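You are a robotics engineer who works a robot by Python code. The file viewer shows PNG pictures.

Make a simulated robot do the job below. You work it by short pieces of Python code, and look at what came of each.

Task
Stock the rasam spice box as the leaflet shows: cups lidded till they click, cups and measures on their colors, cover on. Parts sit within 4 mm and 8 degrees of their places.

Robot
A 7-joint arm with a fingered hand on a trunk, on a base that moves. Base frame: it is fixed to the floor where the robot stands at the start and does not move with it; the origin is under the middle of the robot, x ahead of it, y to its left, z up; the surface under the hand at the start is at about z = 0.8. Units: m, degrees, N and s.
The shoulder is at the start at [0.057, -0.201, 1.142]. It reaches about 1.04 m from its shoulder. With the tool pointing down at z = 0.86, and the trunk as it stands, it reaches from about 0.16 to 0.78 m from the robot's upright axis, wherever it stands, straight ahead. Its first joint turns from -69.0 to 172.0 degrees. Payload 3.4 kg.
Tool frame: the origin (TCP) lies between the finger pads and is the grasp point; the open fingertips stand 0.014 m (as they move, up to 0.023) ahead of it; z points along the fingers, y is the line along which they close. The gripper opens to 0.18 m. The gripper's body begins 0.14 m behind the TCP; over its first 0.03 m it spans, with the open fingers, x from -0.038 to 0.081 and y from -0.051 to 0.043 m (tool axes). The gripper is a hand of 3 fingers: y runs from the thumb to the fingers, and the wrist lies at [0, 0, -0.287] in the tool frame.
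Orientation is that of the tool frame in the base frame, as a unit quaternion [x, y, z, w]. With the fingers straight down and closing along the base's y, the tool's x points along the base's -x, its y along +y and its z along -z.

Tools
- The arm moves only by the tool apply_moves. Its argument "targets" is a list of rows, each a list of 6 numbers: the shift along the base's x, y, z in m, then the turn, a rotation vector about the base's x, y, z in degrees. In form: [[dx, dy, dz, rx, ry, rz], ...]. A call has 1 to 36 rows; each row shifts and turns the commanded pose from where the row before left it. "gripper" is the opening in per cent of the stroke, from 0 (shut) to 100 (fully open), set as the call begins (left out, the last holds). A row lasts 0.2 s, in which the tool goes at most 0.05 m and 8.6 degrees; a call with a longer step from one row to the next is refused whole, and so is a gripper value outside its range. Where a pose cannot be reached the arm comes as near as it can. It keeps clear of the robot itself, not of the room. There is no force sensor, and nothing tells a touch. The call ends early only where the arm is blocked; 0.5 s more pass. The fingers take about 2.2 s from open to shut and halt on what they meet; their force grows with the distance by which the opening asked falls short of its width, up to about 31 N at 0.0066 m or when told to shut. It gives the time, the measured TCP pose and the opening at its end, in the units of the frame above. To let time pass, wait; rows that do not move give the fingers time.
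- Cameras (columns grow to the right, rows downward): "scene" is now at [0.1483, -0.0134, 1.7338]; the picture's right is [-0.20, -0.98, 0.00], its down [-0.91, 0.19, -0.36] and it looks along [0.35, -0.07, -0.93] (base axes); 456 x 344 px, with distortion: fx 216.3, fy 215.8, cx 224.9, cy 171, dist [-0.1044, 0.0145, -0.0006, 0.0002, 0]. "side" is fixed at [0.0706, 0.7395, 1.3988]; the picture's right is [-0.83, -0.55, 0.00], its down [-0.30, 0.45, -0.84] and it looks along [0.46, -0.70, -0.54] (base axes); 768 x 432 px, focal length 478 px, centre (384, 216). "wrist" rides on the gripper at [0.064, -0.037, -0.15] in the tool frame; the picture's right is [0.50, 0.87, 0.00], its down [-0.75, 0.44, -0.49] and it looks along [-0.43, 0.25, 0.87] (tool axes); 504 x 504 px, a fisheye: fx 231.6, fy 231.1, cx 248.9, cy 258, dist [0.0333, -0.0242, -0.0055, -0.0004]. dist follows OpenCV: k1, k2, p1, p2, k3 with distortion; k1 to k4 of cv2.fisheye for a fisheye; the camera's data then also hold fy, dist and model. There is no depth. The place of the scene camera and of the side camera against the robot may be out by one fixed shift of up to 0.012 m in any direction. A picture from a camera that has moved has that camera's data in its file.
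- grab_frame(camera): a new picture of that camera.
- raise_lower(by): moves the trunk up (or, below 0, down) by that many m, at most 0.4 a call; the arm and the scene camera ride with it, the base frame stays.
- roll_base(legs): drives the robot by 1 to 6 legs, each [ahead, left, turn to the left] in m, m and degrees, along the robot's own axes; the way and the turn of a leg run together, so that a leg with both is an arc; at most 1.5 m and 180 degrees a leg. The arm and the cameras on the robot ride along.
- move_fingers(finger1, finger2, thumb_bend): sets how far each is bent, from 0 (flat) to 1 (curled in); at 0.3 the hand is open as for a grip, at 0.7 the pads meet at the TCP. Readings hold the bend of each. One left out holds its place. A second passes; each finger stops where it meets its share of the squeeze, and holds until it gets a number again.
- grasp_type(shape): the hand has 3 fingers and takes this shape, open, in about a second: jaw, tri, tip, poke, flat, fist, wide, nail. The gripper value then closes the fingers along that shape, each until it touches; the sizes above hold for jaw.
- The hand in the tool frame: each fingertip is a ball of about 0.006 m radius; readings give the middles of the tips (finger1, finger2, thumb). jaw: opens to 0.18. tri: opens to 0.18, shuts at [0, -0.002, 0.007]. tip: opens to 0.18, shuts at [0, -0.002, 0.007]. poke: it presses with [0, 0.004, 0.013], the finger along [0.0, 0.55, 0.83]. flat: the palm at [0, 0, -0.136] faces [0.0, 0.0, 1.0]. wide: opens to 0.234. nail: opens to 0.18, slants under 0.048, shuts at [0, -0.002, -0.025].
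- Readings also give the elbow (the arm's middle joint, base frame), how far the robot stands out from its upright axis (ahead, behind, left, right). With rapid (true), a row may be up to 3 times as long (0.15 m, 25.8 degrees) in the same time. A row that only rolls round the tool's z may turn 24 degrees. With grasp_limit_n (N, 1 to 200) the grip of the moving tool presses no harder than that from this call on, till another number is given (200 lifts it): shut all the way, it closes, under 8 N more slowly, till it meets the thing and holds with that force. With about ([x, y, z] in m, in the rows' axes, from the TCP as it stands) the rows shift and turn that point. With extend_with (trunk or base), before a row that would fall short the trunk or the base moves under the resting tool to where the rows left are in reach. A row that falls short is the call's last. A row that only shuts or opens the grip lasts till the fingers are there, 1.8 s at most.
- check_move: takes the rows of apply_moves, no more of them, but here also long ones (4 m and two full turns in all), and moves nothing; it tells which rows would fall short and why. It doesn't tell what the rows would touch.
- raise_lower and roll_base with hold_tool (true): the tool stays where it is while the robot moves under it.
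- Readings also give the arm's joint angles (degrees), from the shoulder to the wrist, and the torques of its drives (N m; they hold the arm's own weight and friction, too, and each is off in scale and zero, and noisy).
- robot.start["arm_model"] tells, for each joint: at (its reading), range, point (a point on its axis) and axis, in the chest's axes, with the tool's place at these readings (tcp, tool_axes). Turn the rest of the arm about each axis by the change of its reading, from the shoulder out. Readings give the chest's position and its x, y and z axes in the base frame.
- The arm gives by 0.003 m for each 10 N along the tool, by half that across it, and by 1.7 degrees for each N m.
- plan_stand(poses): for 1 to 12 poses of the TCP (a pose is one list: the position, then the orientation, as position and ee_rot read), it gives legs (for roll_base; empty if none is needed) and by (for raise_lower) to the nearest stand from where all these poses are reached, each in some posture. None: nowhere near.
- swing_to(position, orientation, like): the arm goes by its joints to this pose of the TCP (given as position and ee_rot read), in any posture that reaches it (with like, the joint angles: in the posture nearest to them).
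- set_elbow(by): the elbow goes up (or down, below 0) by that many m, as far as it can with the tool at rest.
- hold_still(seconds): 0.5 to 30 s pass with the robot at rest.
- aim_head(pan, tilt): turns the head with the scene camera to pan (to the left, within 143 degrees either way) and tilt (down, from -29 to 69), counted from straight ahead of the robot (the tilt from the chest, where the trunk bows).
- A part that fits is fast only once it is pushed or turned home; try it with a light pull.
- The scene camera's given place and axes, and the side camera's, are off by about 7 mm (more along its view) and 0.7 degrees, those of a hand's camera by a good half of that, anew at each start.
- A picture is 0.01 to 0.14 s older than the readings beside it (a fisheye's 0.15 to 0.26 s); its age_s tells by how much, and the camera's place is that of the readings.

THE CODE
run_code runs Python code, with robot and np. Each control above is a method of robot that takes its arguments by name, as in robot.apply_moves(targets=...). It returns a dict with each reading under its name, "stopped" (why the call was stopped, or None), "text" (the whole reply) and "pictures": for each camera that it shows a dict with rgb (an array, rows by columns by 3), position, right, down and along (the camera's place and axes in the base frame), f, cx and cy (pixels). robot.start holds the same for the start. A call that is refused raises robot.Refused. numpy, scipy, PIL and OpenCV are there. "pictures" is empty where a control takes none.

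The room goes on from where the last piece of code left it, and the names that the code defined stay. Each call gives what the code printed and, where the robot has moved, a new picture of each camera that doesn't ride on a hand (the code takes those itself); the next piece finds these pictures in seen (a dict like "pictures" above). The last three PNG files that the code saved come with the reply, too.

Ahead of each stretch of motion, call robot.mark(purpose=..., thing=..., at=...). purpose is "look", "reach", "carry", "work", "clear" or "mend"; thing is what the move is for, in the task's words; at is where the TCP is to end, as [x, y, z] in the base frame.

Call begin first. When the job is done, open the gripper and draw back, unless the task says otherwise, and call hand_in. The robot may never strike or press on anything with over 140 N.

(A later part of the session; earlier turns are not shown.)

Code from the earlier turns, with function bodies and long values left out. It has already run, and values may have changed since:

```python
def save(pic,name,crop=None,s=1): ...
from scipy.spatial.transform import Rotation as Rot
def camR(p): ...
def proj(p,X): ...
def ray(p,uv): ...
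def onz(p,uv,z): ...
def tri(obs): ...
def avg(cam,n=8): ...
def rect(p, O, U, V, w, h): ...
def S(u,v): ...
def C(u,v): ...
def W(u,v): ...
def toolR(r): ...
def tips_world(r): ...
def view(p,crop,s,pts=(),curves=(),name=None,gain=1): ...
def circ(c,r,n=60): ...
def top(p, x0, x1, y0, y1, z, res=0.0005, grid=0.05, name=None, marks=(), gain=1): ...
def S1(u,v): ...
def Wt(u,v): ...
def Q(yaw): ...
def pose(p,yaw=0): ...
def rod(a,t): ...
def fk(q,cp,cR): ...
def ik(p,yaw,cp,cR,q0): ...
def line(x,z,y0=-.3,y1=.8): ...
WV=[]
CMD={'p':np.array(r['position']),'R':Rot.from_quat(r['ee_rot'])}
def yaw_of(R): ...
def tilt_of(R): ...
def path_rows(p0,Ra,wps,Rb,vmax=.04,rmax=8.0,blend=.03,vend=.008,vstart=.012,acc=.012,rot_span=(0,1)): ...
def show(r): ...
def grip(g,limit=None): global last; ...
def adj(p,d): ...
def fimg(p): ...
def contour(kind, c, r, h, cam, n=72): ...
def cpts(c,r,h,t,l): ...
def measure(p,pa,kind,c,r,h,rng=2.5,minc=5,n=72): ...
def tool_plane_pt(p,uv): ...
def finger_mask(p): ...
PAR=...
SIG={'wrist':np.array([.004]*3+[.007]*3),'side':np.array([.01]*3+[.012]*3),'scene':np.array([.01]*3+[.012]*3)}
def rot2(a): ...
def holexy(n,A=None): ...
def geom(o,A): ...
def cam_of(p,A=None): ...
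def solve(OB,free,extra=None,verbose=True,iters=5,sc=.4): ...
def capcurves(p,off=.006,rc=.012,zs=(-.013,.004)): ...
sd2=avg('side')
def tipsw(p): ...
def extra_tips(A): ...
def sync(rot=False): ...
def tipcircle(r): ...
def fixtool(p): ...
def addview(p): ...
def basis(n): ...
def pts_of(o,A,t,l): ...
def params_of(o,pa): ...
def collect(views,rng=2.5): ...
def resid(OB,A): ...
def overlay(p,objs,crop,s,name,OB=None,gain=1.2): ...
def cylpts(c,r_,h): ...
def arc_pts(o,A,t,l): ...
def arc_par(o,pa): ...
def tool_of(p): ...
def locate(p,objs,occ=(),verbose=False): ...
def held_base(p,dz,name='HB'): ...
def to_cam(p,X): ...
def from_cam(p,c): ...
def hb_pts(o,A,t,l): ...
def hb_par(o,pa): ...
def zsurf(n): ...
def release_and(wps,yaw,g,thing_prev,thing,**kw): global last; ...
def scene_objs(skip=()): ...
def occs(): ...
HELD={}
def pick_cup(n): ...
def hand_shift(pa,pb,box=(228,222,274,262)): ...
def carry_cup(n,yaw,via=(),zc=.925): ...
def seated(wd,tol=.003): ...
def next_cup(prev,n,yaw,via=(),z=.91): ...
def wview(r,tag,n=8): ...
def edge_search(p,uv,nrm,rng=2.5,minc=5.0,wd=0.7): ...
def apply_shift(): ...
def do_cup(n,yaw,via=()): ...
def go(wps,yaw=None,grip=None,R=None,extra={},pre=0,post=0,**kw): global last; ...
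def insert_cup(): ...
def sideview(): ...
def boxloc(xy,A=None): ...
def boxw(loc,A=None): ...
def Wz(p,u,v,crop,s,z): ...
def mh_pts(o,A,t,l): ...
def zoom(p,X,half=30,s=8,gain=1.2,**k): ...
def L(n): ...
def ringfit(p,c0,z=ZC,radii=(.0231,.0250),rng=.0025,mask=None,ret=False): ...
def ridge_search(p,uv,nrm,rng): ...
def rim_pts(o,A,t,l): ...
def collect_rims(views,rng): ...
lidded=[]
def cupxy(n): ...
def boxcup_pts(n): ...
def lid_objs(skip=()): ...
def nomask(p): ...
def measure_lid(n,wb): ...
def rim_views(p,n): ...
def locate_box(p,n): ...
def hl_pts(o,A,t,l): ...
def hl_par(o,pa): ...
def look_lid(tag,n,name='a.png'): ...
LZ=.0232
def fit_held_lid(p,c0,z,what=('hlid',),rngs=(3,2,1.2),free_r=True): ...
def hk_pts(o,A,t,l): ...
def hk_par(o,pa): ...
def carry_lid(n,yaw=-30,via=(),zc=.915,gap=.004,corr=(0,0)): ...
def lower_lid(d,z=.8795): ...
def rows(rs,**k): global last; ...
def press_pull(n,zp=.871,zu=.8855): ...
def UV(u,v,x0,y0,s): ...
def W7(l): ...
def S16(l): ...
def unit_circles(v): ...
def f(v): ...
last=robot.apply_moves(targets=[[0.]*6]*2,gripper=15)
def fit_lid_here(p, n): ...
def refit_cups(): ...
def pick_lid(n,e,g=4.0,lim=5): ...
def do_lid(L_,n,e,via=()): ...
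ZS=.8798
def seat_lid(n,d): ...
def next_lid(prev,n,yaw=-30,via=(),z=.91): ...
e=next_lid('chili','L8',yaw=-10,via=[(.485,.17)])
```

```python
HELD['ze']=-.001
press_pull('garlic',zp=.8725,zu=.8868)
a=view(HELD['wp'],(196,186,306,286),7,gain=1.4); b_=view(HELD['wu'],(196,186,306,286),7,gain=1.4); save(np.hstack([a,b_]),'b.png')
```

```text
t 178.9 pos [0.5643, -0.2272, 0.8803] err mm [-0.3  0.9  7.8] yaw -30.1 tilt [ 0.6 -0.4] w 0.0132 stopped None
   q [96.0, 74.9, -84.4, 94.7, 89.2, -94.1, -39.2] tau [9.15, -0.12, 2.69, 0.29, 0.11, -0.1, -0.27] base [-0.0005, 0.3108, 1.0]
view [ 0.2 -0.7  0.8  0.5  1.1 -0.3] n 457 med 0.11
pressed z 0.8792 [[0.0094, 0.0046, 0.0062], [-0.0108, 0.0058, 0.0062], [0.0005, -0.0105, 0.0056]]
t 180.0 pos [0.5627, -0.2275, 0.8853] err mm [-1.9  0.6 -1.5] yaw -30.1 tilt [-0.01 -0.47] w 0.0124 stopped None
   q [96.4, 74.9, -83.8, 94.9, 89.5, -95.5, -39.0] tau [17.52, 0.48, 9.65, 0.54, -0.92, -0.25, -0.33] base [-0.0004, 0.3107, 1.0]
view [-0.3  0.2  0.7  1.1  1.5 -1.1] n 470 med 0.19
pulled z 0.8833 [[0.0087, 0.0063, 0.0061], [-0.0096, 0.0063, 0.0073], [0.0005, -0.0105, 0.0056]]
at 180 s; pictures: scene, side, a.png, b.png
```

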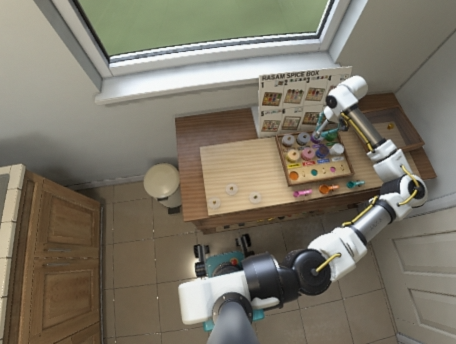

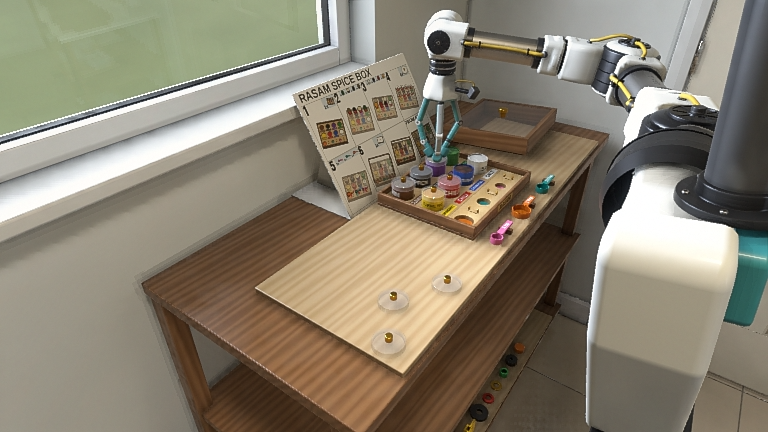

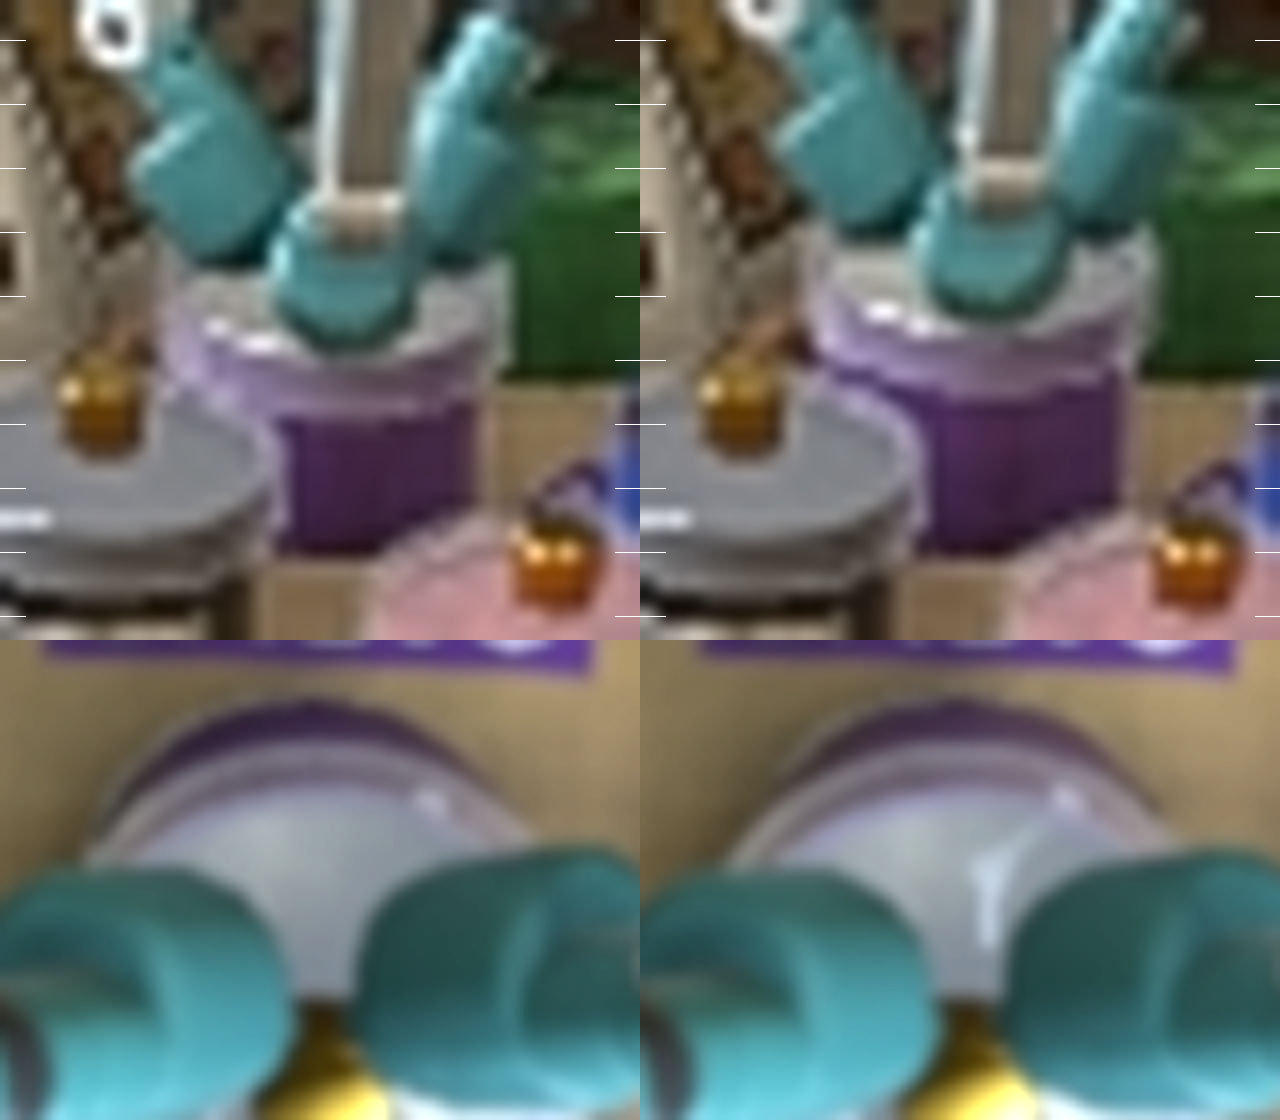

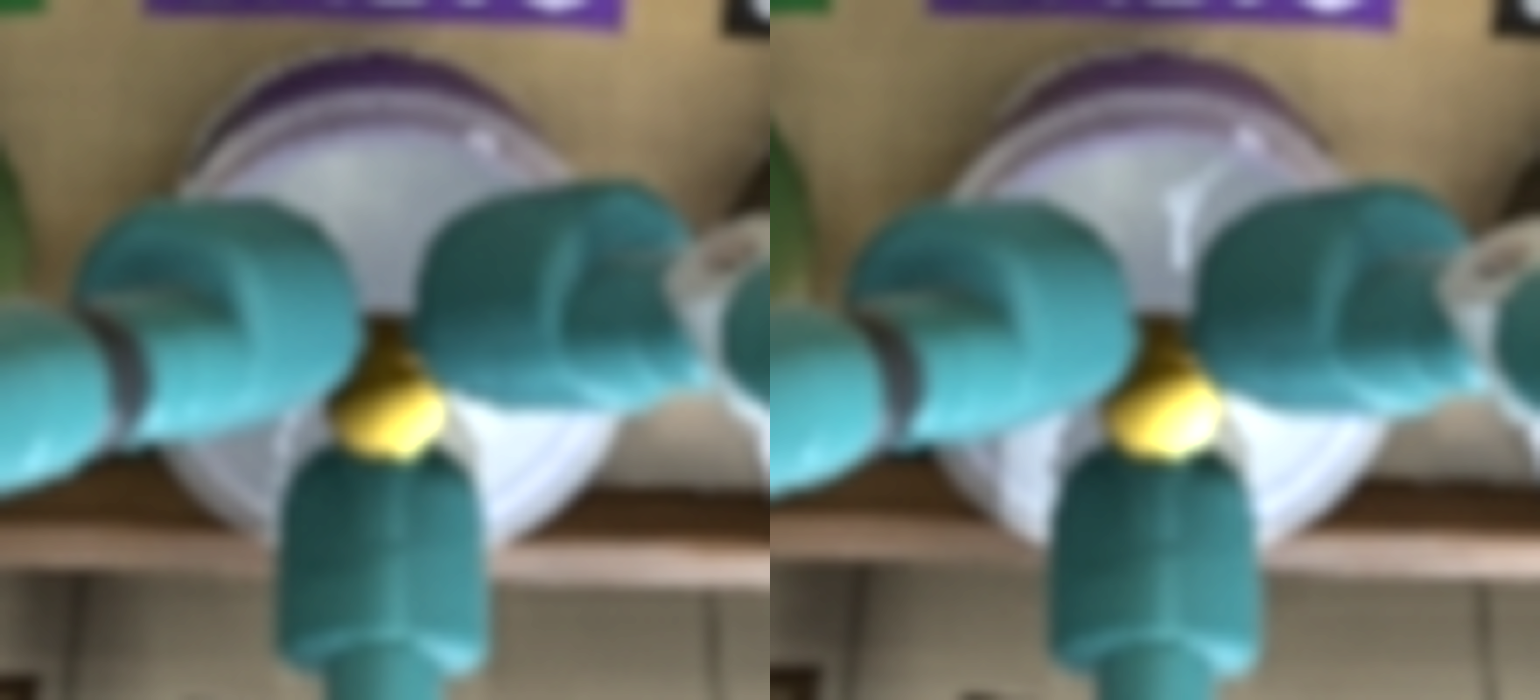

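```python
byt={p['tag'].split('#')[0]:p for p in WV}
ims=[]
for t,yr in (('low turmeric',(-.14,-.03)),('low tamarind',(-.27,-.16)),('low salt',(-.40,-.29))):
    ims.append(top(cam_of(byt[t]),.28,.36,yr[0],yr[1],.832,res=.00022,grid=.02)[:360,:500])
ims2=[]
for yr in ((-.14,-.03),(-.27,-.16),(-.40,-.29)):
    ims2.append(top(cam_of(sd2),.28,.36,yr[0],yr[1],.832,res=.00022,grid=.02)[:360,:500])
ims3=[]
for t,yr in (('low chili',(-.14,-.03)),('low salt',(-.27,-.16)),('lid over chili',(-.40,-.29))):
    ims3.append(top(cam_of(byt[t]),.28,.36,yr[0],yr[1],.832,res=.00022,grid=.02)[:360,:500])
save(np.vstack([np.hstack(ims),np.hstack(ims3),np.hstack(ims2)]),'a.png')
cpn=np.array(last['chest position']); cRn=np.array(last['chest axes']).T; bn=np.array(last['robot x, y, heading'])
tg={'L4':[.347,.124,.835],'L4u':[.347,.124,.9],'L5':[.404,.216,.835],'L6':[.358,.301,.835],'green':[.563,-.3,.88],'greenu':[.563,-.3,.915],'pink':[.322,-.09,.835],'pinku':[.322,-.09,.9],'orange':[.317,-.22,.835],'teal':[.31,-.35,.835],'oslot':[.405,-.1,.85]}
for bx,by in [(-.14,.2),(-.15,.22)]:
    print(bx,by)
    for n,p in tg.items():
        cp=cpn+[bx-bn[0],by-bn[1],0]; q,e_,m=ik(np.array(p),-30,cp,cRn,np.array([95,50,-90,110,90,-90,0.]))
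        print('  ',n,np.round(q),'err %.1f margin %.0f'%(e_,m),'elbow',np.round(fk(q,cp,cRn)[2][3],2))
```

```text
-0.14 0.2
   L4 [ 105.   39. -102.  127.   91.  -81.   28.] err 0.0 margin 17 elbow [ 0.24 -0.22  1.18]
   L4u [ 115.   39. -101.  127.  101.  -82.   26.] err 0.0 margin 17 elbow [ 0.23 -0.22  1.23]
   L5 [ 105.   23. -102.  110.   94.  -80.   26.] err 0.0 margin 34 elbow [ 0.28 -0.13  1.18]
   L6 [ 105.   13. -101.  109.   95.  -79.   36.] err 0.0 margin 35 elbow [ 0.3  -0.06  1.19]
   green [104.  49. -99.  60.  96. -89. -49.] err 0.0 margin 26 elbow [ 0.2  -0.27  1.17]
   greenu [ 109.   48. -102.   59.   98.  -92.  -49.] err 0.0 margin 23 elbow [ 0.2  -0.27  1.19]
   pink [100.  72. -96. 134.  88. -87.   3.] err 0.0 margin 10 elbow [ 0.07 -0.36  1.14]
   pinku [ 113.   71. -100.  133.   98.  -91.    3.] err 0.0 margin 11 elbow [ 0.07 -0.36  1.18]
   orange [ 88.  85. -83. 127.  88. -89. -18.] err 0.0 margin 17 elbow [-0.01 -0.39  1.13]
   teal [  3. 107. -11. 113. 100. -70. -39.] err 0.0 margin 31 elbow [-0.04 -0.38  1.24]
   oslot [104.  63. -99. 118.  91. -86.  -5.] err 0.0 margin 26 elbow [ 0.12 -0.33  1.16]
-0.15 0.22
   L4 [ 105.   42. -102.  126.   91.  -82.   25.] err 0.0 margin 18 elbow [ 0.22 -0.22  1.17]
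   L4u [ 114.   41. -101.  126.  101.  -83.   23.] err 0.0 margin 18 elbow [ 0.21 -0.22  1.22]
   L5 [ 105.   26. -101.  110.   94.  -80.   24.] err 0.0 margin 34 elbow [ 0.27 -0.12  1.18]
   L6 [ 105.   15. -101.  110.   94.  -79.   34.] err 0.0 margin 34 elbow [ 0.29 -0.05  1.19]
   green [103.  46. -98.  52.  96. -90. -54.] err 0.0 margin 25 elbow [ 0.2  -0.24  1.17]
   greenu [ 107.   45. -101.   50.   97.  -92.  -55.] err 0.0 margin 23 elbow [ 0.2  -0.24  1.19]
   pink [ 99.  73. -95. 131.  88. -87.  -1.] err 0.0 margin 13 elbow [ 0.06 -0.34  1.14]
   pinku [113.  72. -99. 131.  97. -92.  -1.] err 0.0 margin 13 elbow [ 0.05 -0.34  1.17]
   orange [ 88.  85. -83. 123.  88. -89. -21.] err 0.0 margin 21 elbow [-0.02 -0.37  1.13]
   teal [ -1. 106.  -7. 108. 101. -70. -42.] err 0.0 margin 36 elbow [-0.04 -0.36  1.24]
   oslot [104.  64. -99. 115.  91. -87.  -8.] err 0.0 margin 28 elbow [ 0.11 -0.32  1.16]
at 180 s; pictures: a.png
```

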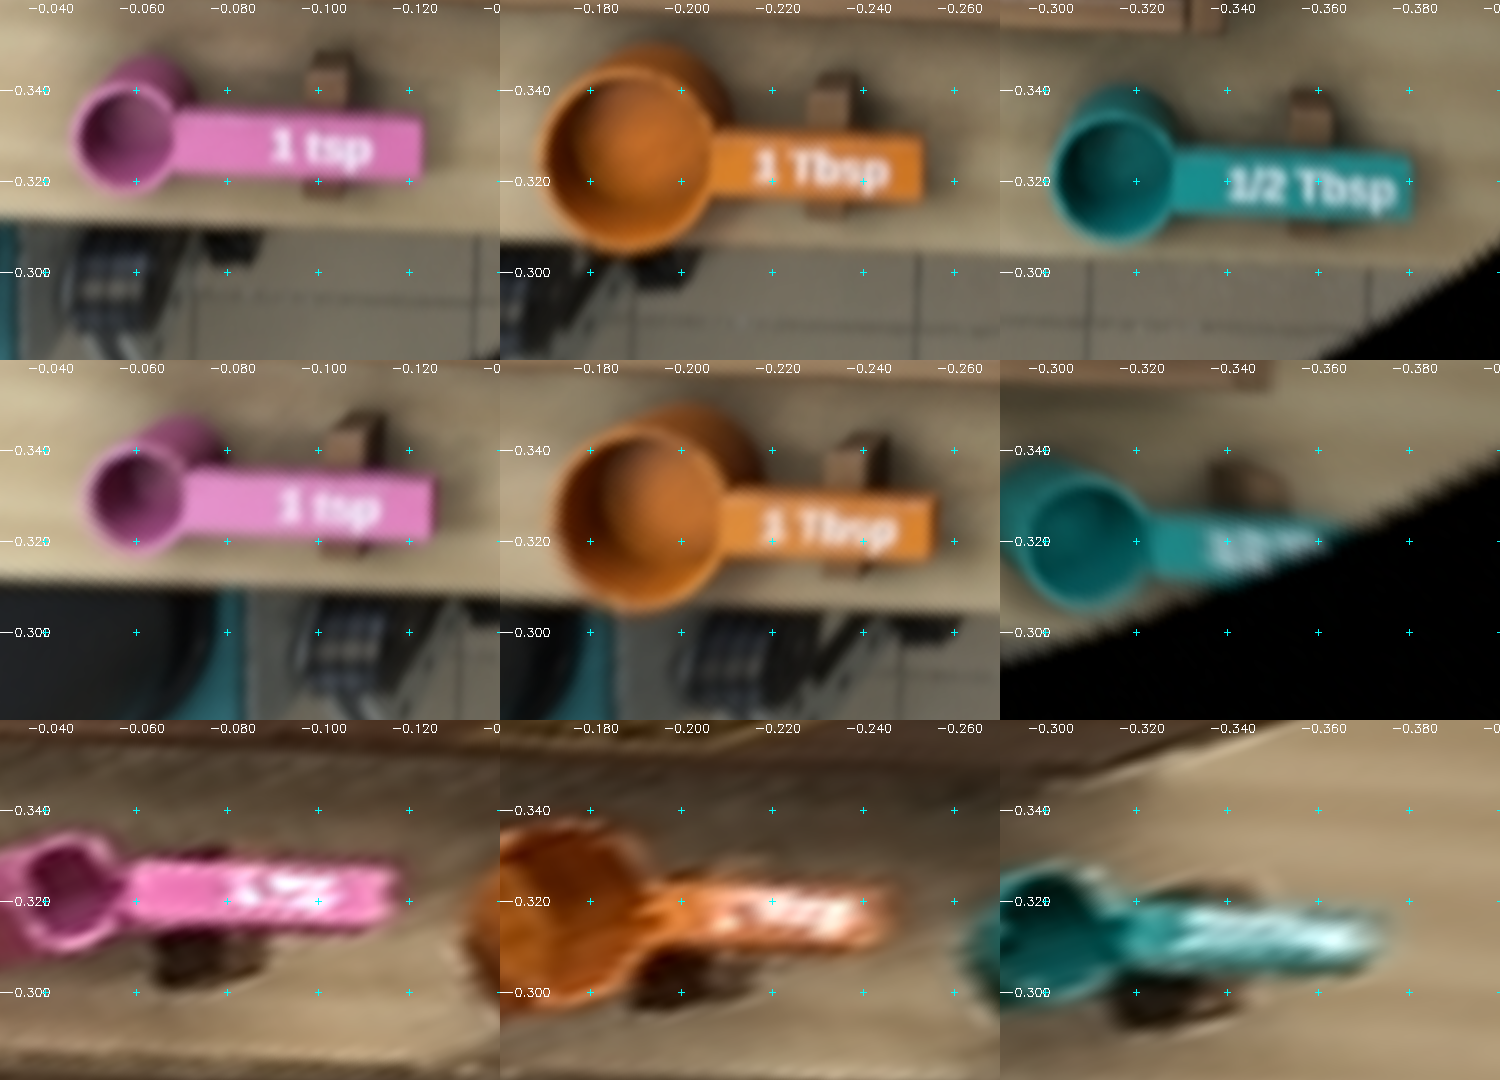

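```python
go(np.r_[CMD['p'][:2],ZS-HELD['ze']-.0005],vstart=.004,vend=.003,vmax=.004); lidded.append('garlic')
p=CMD['p']
r=release_and([[p[0],p[1],.91],[.47,.03,.91]],-30,15,'lid','lid',vend=.015,vstart=.008,acc=.009,blend=.02)
robot.mark(purpose='reach',thing='lid',at=[float(PAR['L5'][0]),float(PAR['L5'][1]),.835])
last=robot.roll_base(legs=[[-.142,-.113,0]],hold_tool=True); show(last)
w=wview(last,'stand B'); SIG['v'+w['tag']]=np.array([.003]*3+[.003]*3)
OB=locate(w,lid_objs(),occs()); tp,R=tool_of(w); print(tp,w['tp'],last['position'],yaw_of(Rot.from_matrix(R)),R[:2,2]*57.3)
overlay(w,lid_objs(),(0,0,504,400),3,'a.png',OB);
```

```text
t 180.8 pos [0.5642, -0.2274, 0.8808] err mm [-0.4  0.7  0.5] yaw -30.1 tilt [ 0.21 -0.53] w 0.0121 stopped None
   q [95.9, 74.9, -83.9, 95.1, 89.2, -94.8, -38.8] tau [15.7, 0.52, 8.63, 1.25, -0.55, -0.24, -0.23] base [-0.0004, 0.3108, 1.0]
t 185.2 pos [0.4703, 0.0318, 0.9108] err mm [0.3 1.8 0.8] yaw -30.3 tilt [-0.09 -0.33] w 0.0267 stopped None
   q [99.8, 69.3, -82.6, 132.7, 97.1, -97.1, 4.9] tau [16.06, 0.43, 8.62, -0.34, -0.67, -0.18, -0.22] base [-0.0005, 0.3108, 1.0]
t 189.4 pos [0.4708, 0.0319, 0.9113] err mm [0.8 1.9 1.3] yaw -30.4 tilt [-0.06 -0.22] w 0.0267 stopped None
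   q [99.4, 42.5, -84.2, 105.9, 93.3, -96.9, 4.7] tau [23.19, 0.42, 8.8, 1.09, -0.96, -0.25, -0.16] base [-0.139, 0.1941, 0.8]
view [-2.3 -1.5 -0.2 -1.7 -1.7 -0.1] n 438 med 0.20
[0.47135675 0.02799273 0.9083293 ] [0.47304735 0.02996134 0.9089684 ] [0.4708, 0.0319, 0.9113] -30.403438607655573 [-0.20426437 -0.06567731]
at 189 s; pictures: scene, side, a.png
```

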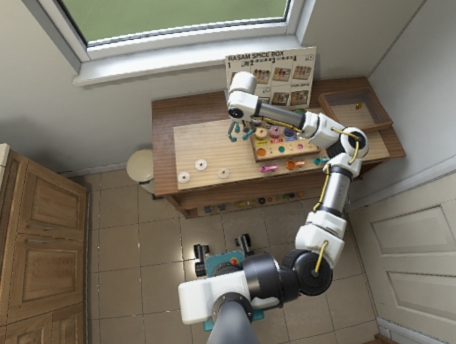

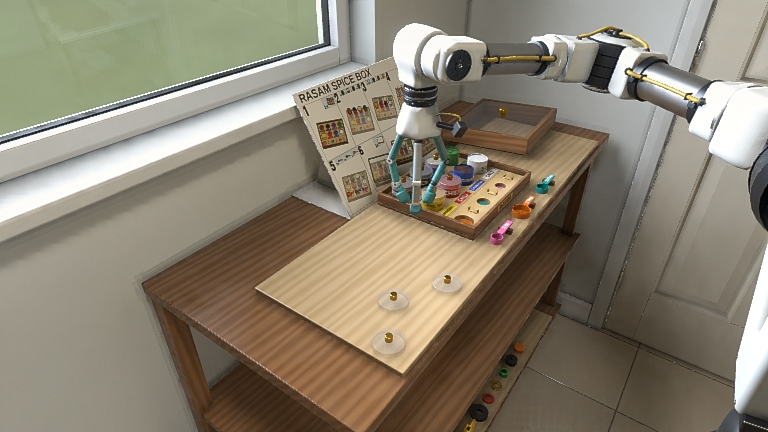

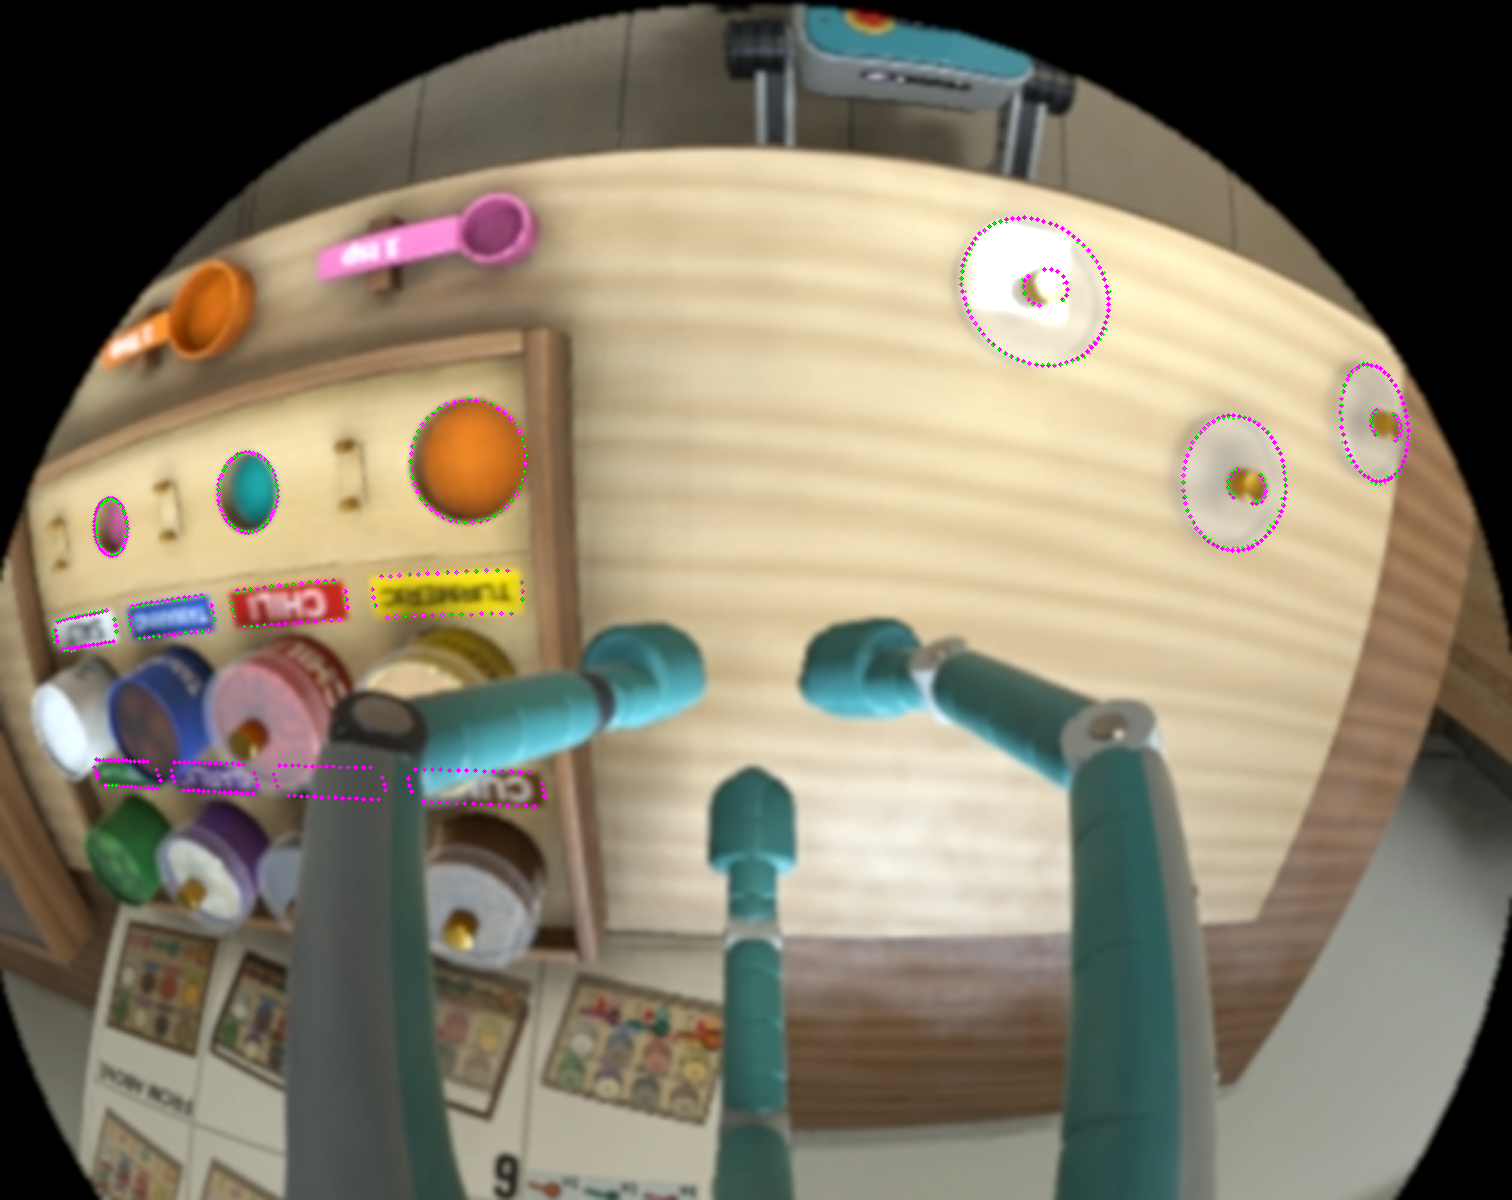

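```python
CMD['p']=np.array([.4712,.0295,.909])
n='L5'; c=PAR[n]
r=go([[c[0],c[1],.885],[c[0],c[1],zsurf(n)+LZ+.0005]],yaw=-30,vend=.003,vstart=.012,acc=.009,blend=.025)
def at_lid(n):
    wa=wview(last,'at '+n); e=fit_lid_here(wa,n); print('tool - lid',np.round(e*1000,1))
    overlay(wa,[('lid',n)],(100,100,400,340),3,'a.png'); return e
e=at_lid(n)
```

```text
t 192.5 pos [0.4042, 0.2178, 0.8383] err mm [0.1 1.6 2.6] yaw -30.5 tilt [ 0.08 -0.14] w 0.0277 stopped None
   q [94.2, 24.1, -88.9, 110.6, 87.2, -91.1, 27.5] tau [22.28, 1.6, 8.32, 0.46, -0.71, -0.46, -0.32] base [-0.1389, 0.1942, 0.8]
tool - lid [-0.6  0.6 24.9]
at 193 s; pictures: scene, side, a.png
```

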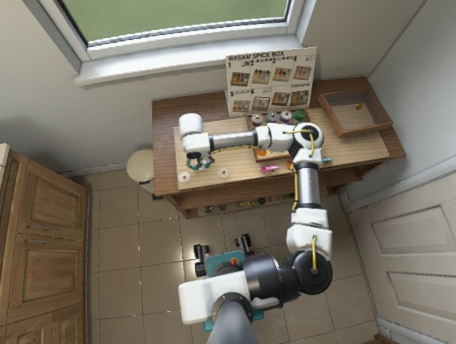

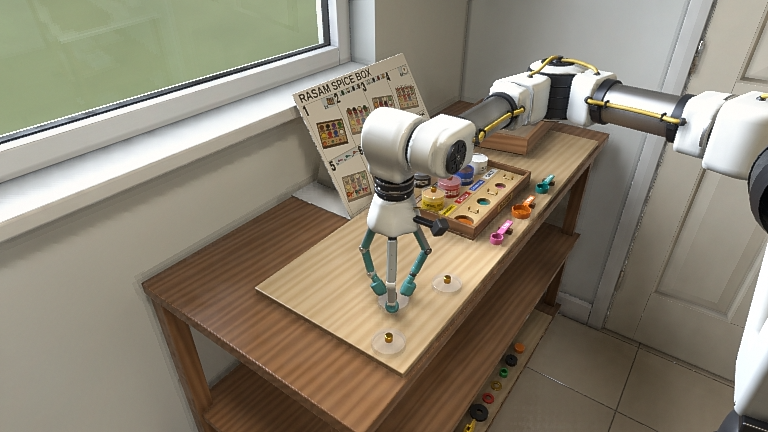

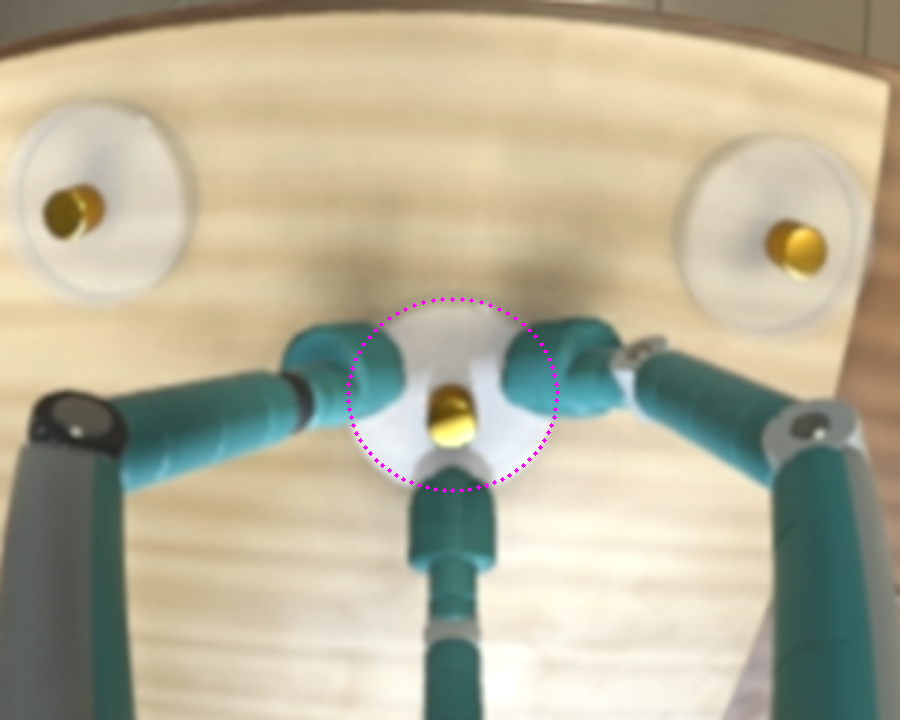

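```python
refit_cups()
def do_lid(L_,n,e,via=()):
    i1=pick_lid(L_,e)
    assert .0095<HELD['rad']<.0125
    i2=carry_lid(n,via=via,zc=.914,gap=.006); save(np.hstack([i1,i2]),'b.png'); print(last['fingertips'])
do_lid('L5','green',np.array([e[0],e[1],.0247]))
```

```text
c_green [-0.5  0.9] +- [0.1 0.2]
c_salt [ 0.8 -1. ] +- [0.1 0.1]
c_tamarind [1.6 0.2] +- [0.1 0.1]
median |res| 0.259
t 193.7 pos [0.4029, 0.2171, 0.8371] err mm [-1.2  0.9  2.3] yaw -30.6 tilt [-0.14 -0.08] w 0.0149 stopped None
   q [94.1, 24.2, -89.0, 110.6, 87.1, -91.0, 27.5] tau [22.32, 0.78, 6.81, 0.77, -0.75, -0.62, -0.23] base [-0.1389, 0.1942, 0.8]
   tips [[0.0091, 0.0059, 0.0065], [-0.0095, 0.005, 0.0053], [-0.0001, -0.0114, 0.0056]] centre [ 0.1 -0.4] r 11.0 by tips [0.4042 0.2153] dz 14.7
   hlid [array([0.4043, 0.2154]), array([0.027])] n 42 med 0.11
   hknob [array([0.4051, 0.2155])] n 27 med 0.09
t 199.1 pos [0.5646, -0.2975, 0.8971] err mm [0.9 2.5 4.1] yaw -30.5 tilt [ 0.13 -0.39] w 0.014 stopped None
   q [98.0, 49.8, -83.9, 62.6, 86.6, -96.2, -46.3] tau [25.41, 0.58, 7.04, 0.91, -0.82, -0.39, -0.24] base [-0.1389, 0.1942, 0.8]
view [ 1.1 -0.9  1.6  0.2  1.9  0.4] n 425 med 0.20
   hlid [array([ 0.5668, -0.2989]), array([0.0272])] n 43 med 0.19
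   hknob [array([ 0.5673, -0.2984])] n 27 med 0.19
true-cmd [2.4 1.6 0.6] tips r 11.0 gap 6.6
delta by table [-2.4 -1.5] tips [-2.2 -1.4] disc [-3.2 -1.3] knob [-3.7 -1.8]
[[0.009, 0.0062, 0.006], [-0.0095, 0.005, 0.0053], [-0.0001, -0.0114, 0.0056]]
at 199 s; pictures: scene, side, a.png, b.png
```

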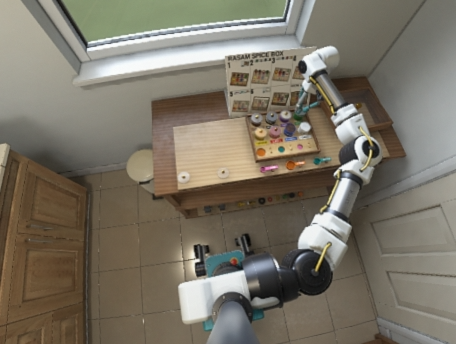

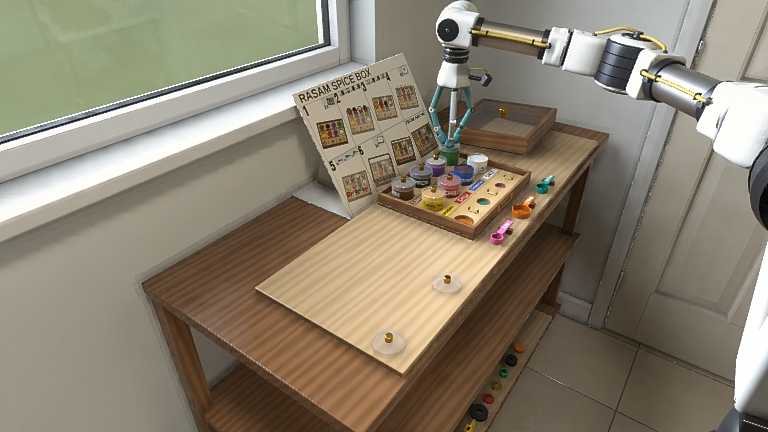

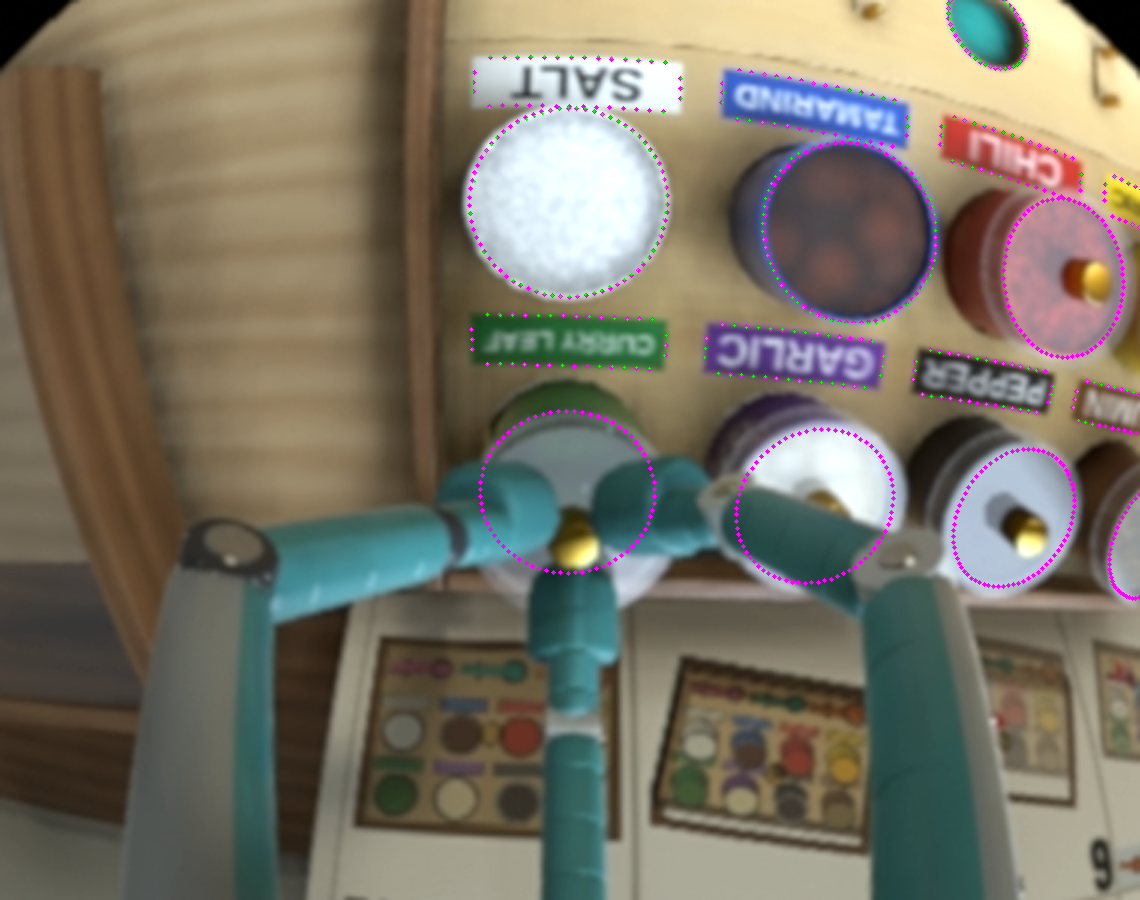

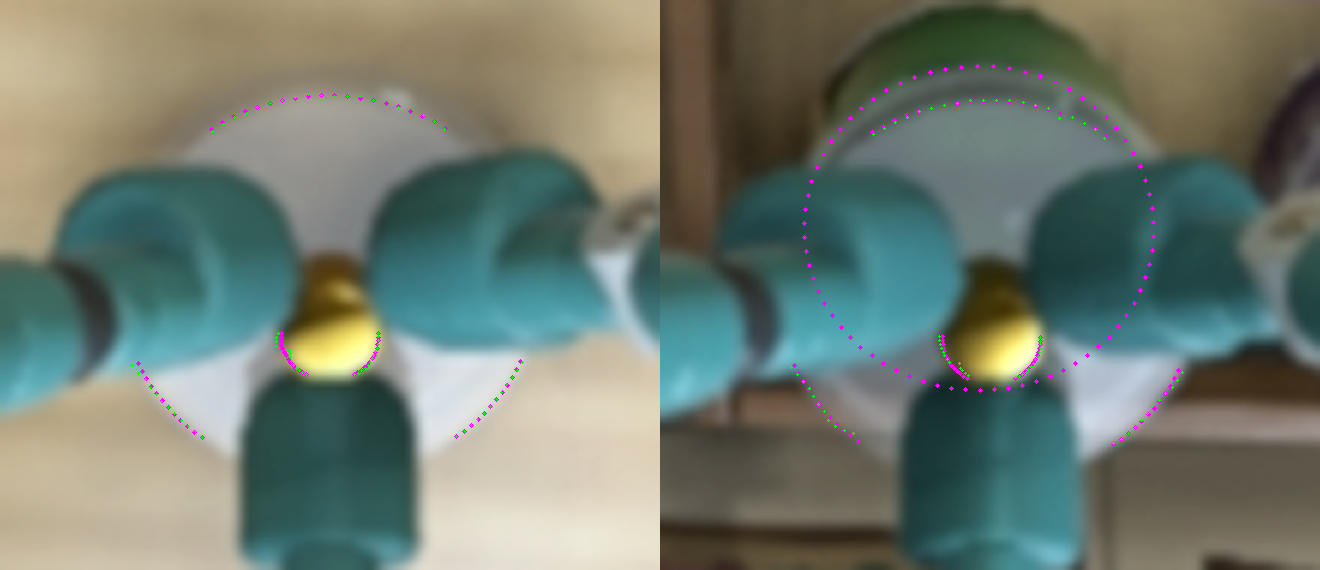

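```python
def seat_lid(n,d):
    wc=HELD['wc']; ze=np.mean([HELD['zerr'],wc['tp'][2]-CMD['p'][2],wc['rp'][2]-.0012-CMD['p'][2]]); ze=float(np.clip(ze*.7,-.002,.002)); HELD['ze']=ze
    lower_lid(d,z=ZS-ze-.0012)
    w=wview(last,'lid on '+n); locate_box(w,n); z=np.mean([tool_of(w)[0][2],w['tp'][2],w['rp'][2]-.0012]); print('z after lowering %.4f'%z,'ze %.4f'%ze)
    if z<.8816:
        press_pull(n,zp=ZS-ze-.008,zu=ZS-ze+.0062)
        a=view(HELD['wp'],(196,186,306,286),7,gain=1.4); b_=view(HELD['wu'],(196,186,306,286),7,gain=1.4); save(np.hstack([a,b_]),'b.png'); return True
    look_lid('lid on',n); return False
ok=seat_lid('green',(-.0023,-.0013))
```

```text
t 200.6 pos [0.5621, -0.2994, 0.8804] err mm [0.7 1.9 3.2] yaw -30.4 tilt [ 0.38 -0.34] w 0.0144 stopped None
   q [96.4, 50.8, -83.7, 64.2, 86.3, -94.7, -45.8] tau [21.59, 1.88, 6.26, 0.97, -0.43, -0.72, -0.24] base [-0.1388, 0.1942, 0.8]
view [ 1.2 -0.2 -0.4  0.2  1.2  0.3] n 410 med 0.19
z after lowering 0.8795 ze 0.0014
t 201.4 pos [0.5616, -0.2989, 0.8799] err mm [0.2 2.4 9.5] yaw -30.5 tilt [ 0.19 -0.17] w 0.0159 stopped None
   q [96.1, 50.4, -83.5, 63.0, 86.3, -94.6, -46.5] tau [15.33, 0.84, 3.13, 0.81, 0.14, -0.64, -0.29] base [-0.1389, 0.1942, 0.8]
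view [ 0.1 -0.4  1.3  0.5  1.7  2.2] n 397 med 0.19
pressed z 0.8786 [[0.0089, 0.006, 0.0062], [-0.0088, 0.0059, 0.0057], [-0.0001, -0.0114, 0.0056]]
t 202.6 pos [0.5606, -0.3004, 0.8877] err mm [-0.8  0.9  3.1] yaw -30.4 tilt [-0.31 -0.27] w 0.0147 stopped None
   q [96.7, 50.5, -83.2, 63.5, 86.3, -95.9, -46.2] tau [25.13, 1.03, 7.45, 1.47, -0.88, -0.39, -0.23] base [-0.1389, 0.1942, 0.8]
view [ 0.5 -0.7  0.8 -0.1  1.9  0.3] n 401 med 0.20
pulled z 0.8849 [[0.0089, 0.006, 0.0062], [-0.0091, 0.0056, 0.006], [-0.0001, -0.0114, 0.0056]]
at 203 s; pictures: scene, side, a.png, b.png
```

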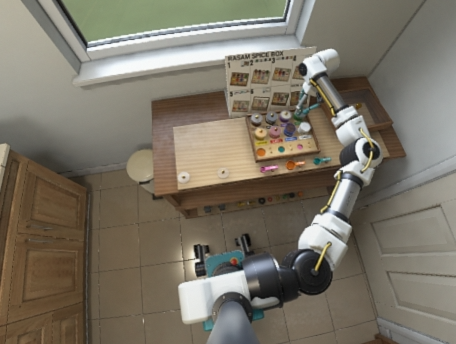

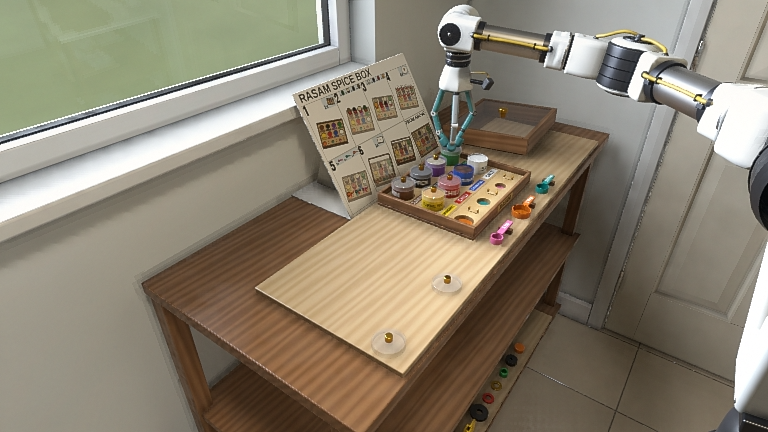

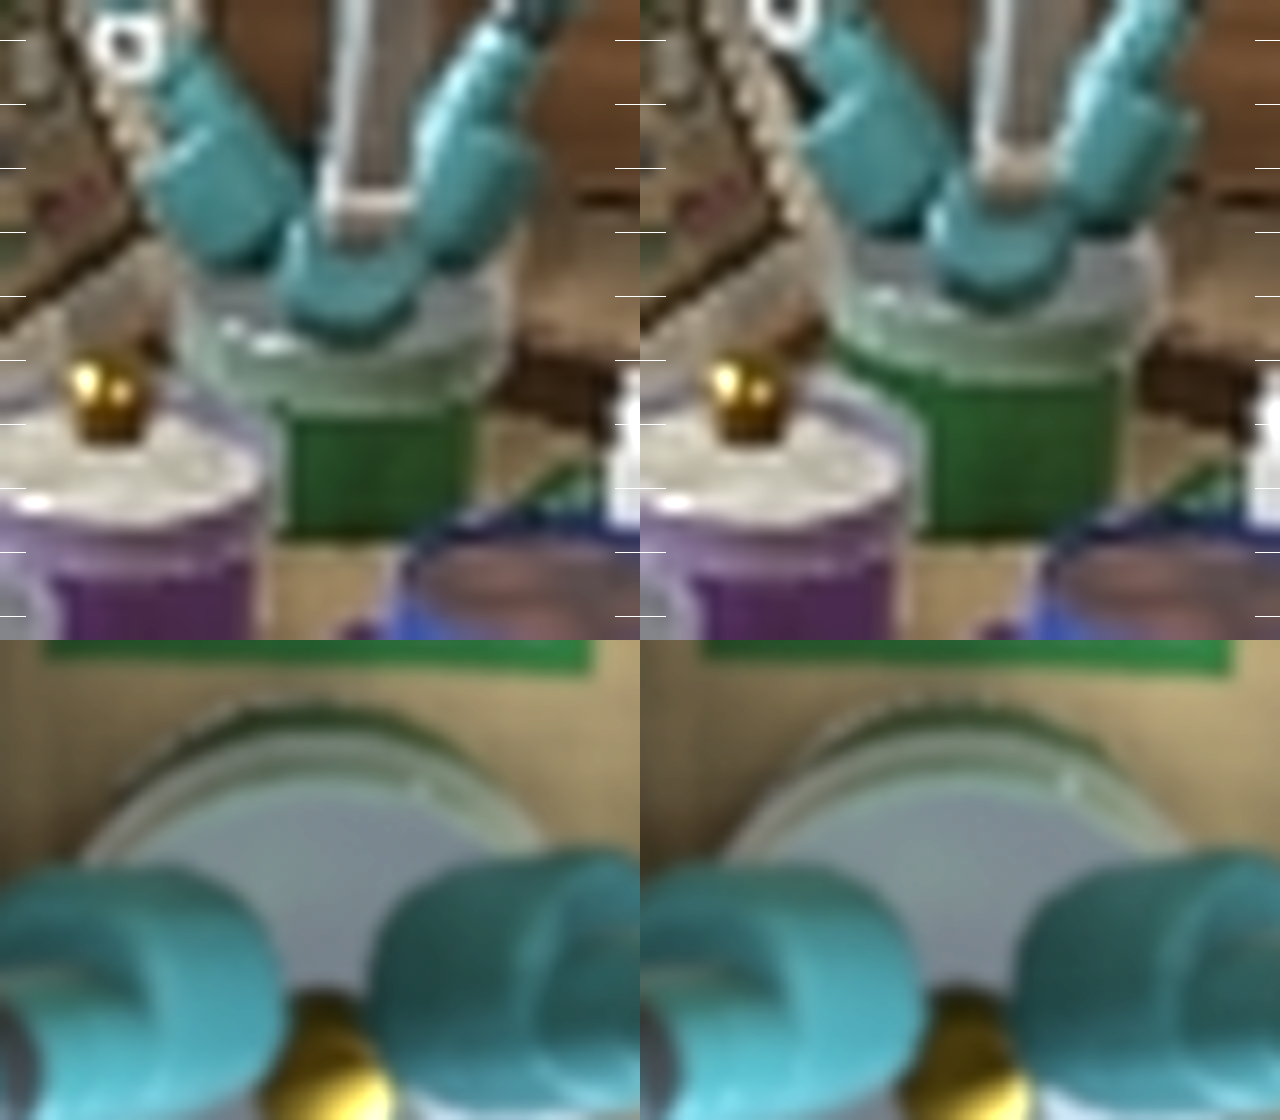

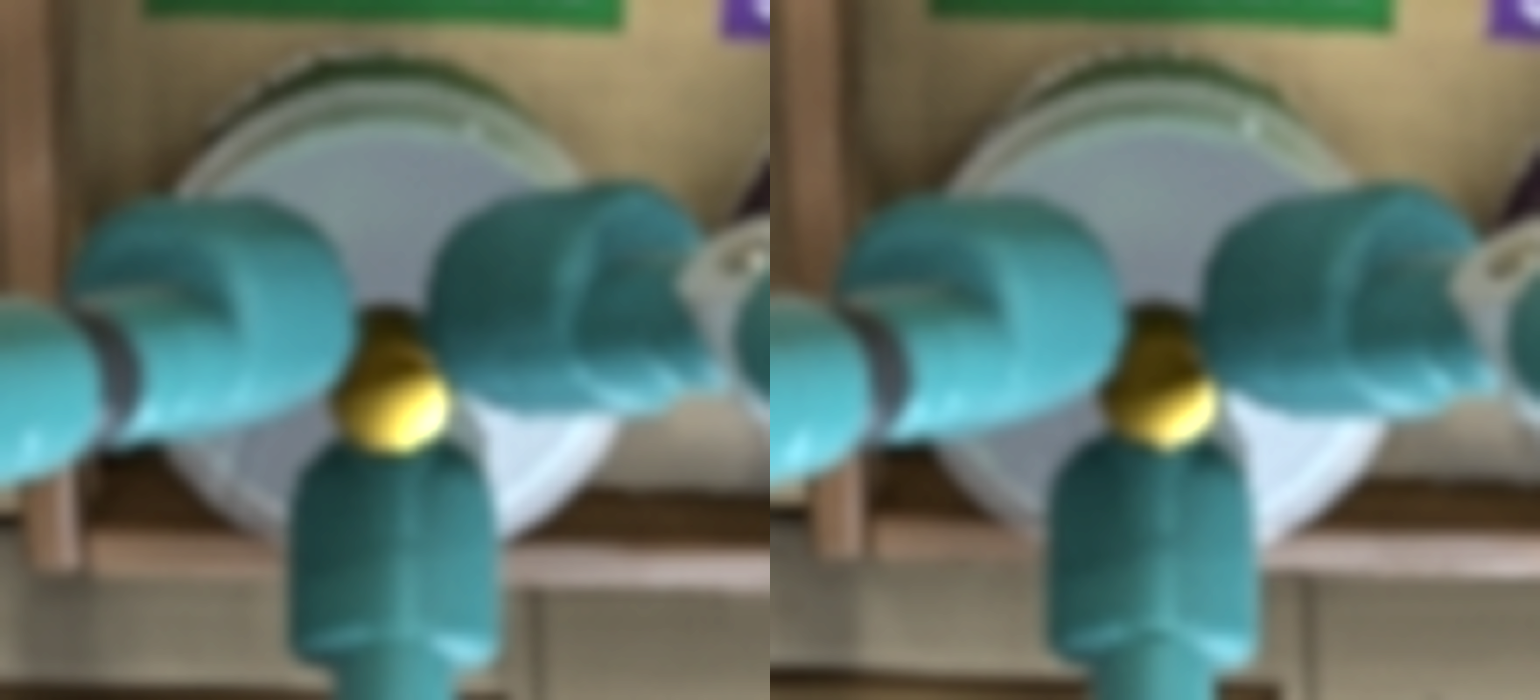

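```python
import inspect
e=next_lid('green','L6',yaw=-30)
```

```text
t 203.8 pos [0.5624, -0.2998, 0.8813] err mm [1.  1.5 3.4] yaw -30.4 tilt [-0.2 -0.3] w 0.0131 stopped None
   q [98.1, 50.7, -86.0, 63.6, 87.8, -94.5, -46.1] tau [22.08, 0.95, 6.22, 0.9, -0.57, -0.57, -0.38] base [-0.1389, 0.1942, 0.8]
t 210.2 pos [0.3568, 0.3037, 0.8385] err mm [-0.8  2.5  3.3] yaw -30.4 tilt [-0.2 -0.3] w 0.0259 stopped None
   q [93.9, 13.5, -89.3, 110.0, 87.1, -91.3, 37.5] tau [21.27, 1.44, 7.72, 1.8, -0.64, -0.18, -0.31] base [-0.1389, 0.1941, 0.8]
tool - lid [ 0.4  0.8 24.3]
at 210 s; pictures: scene, side, a.png, b.png
```

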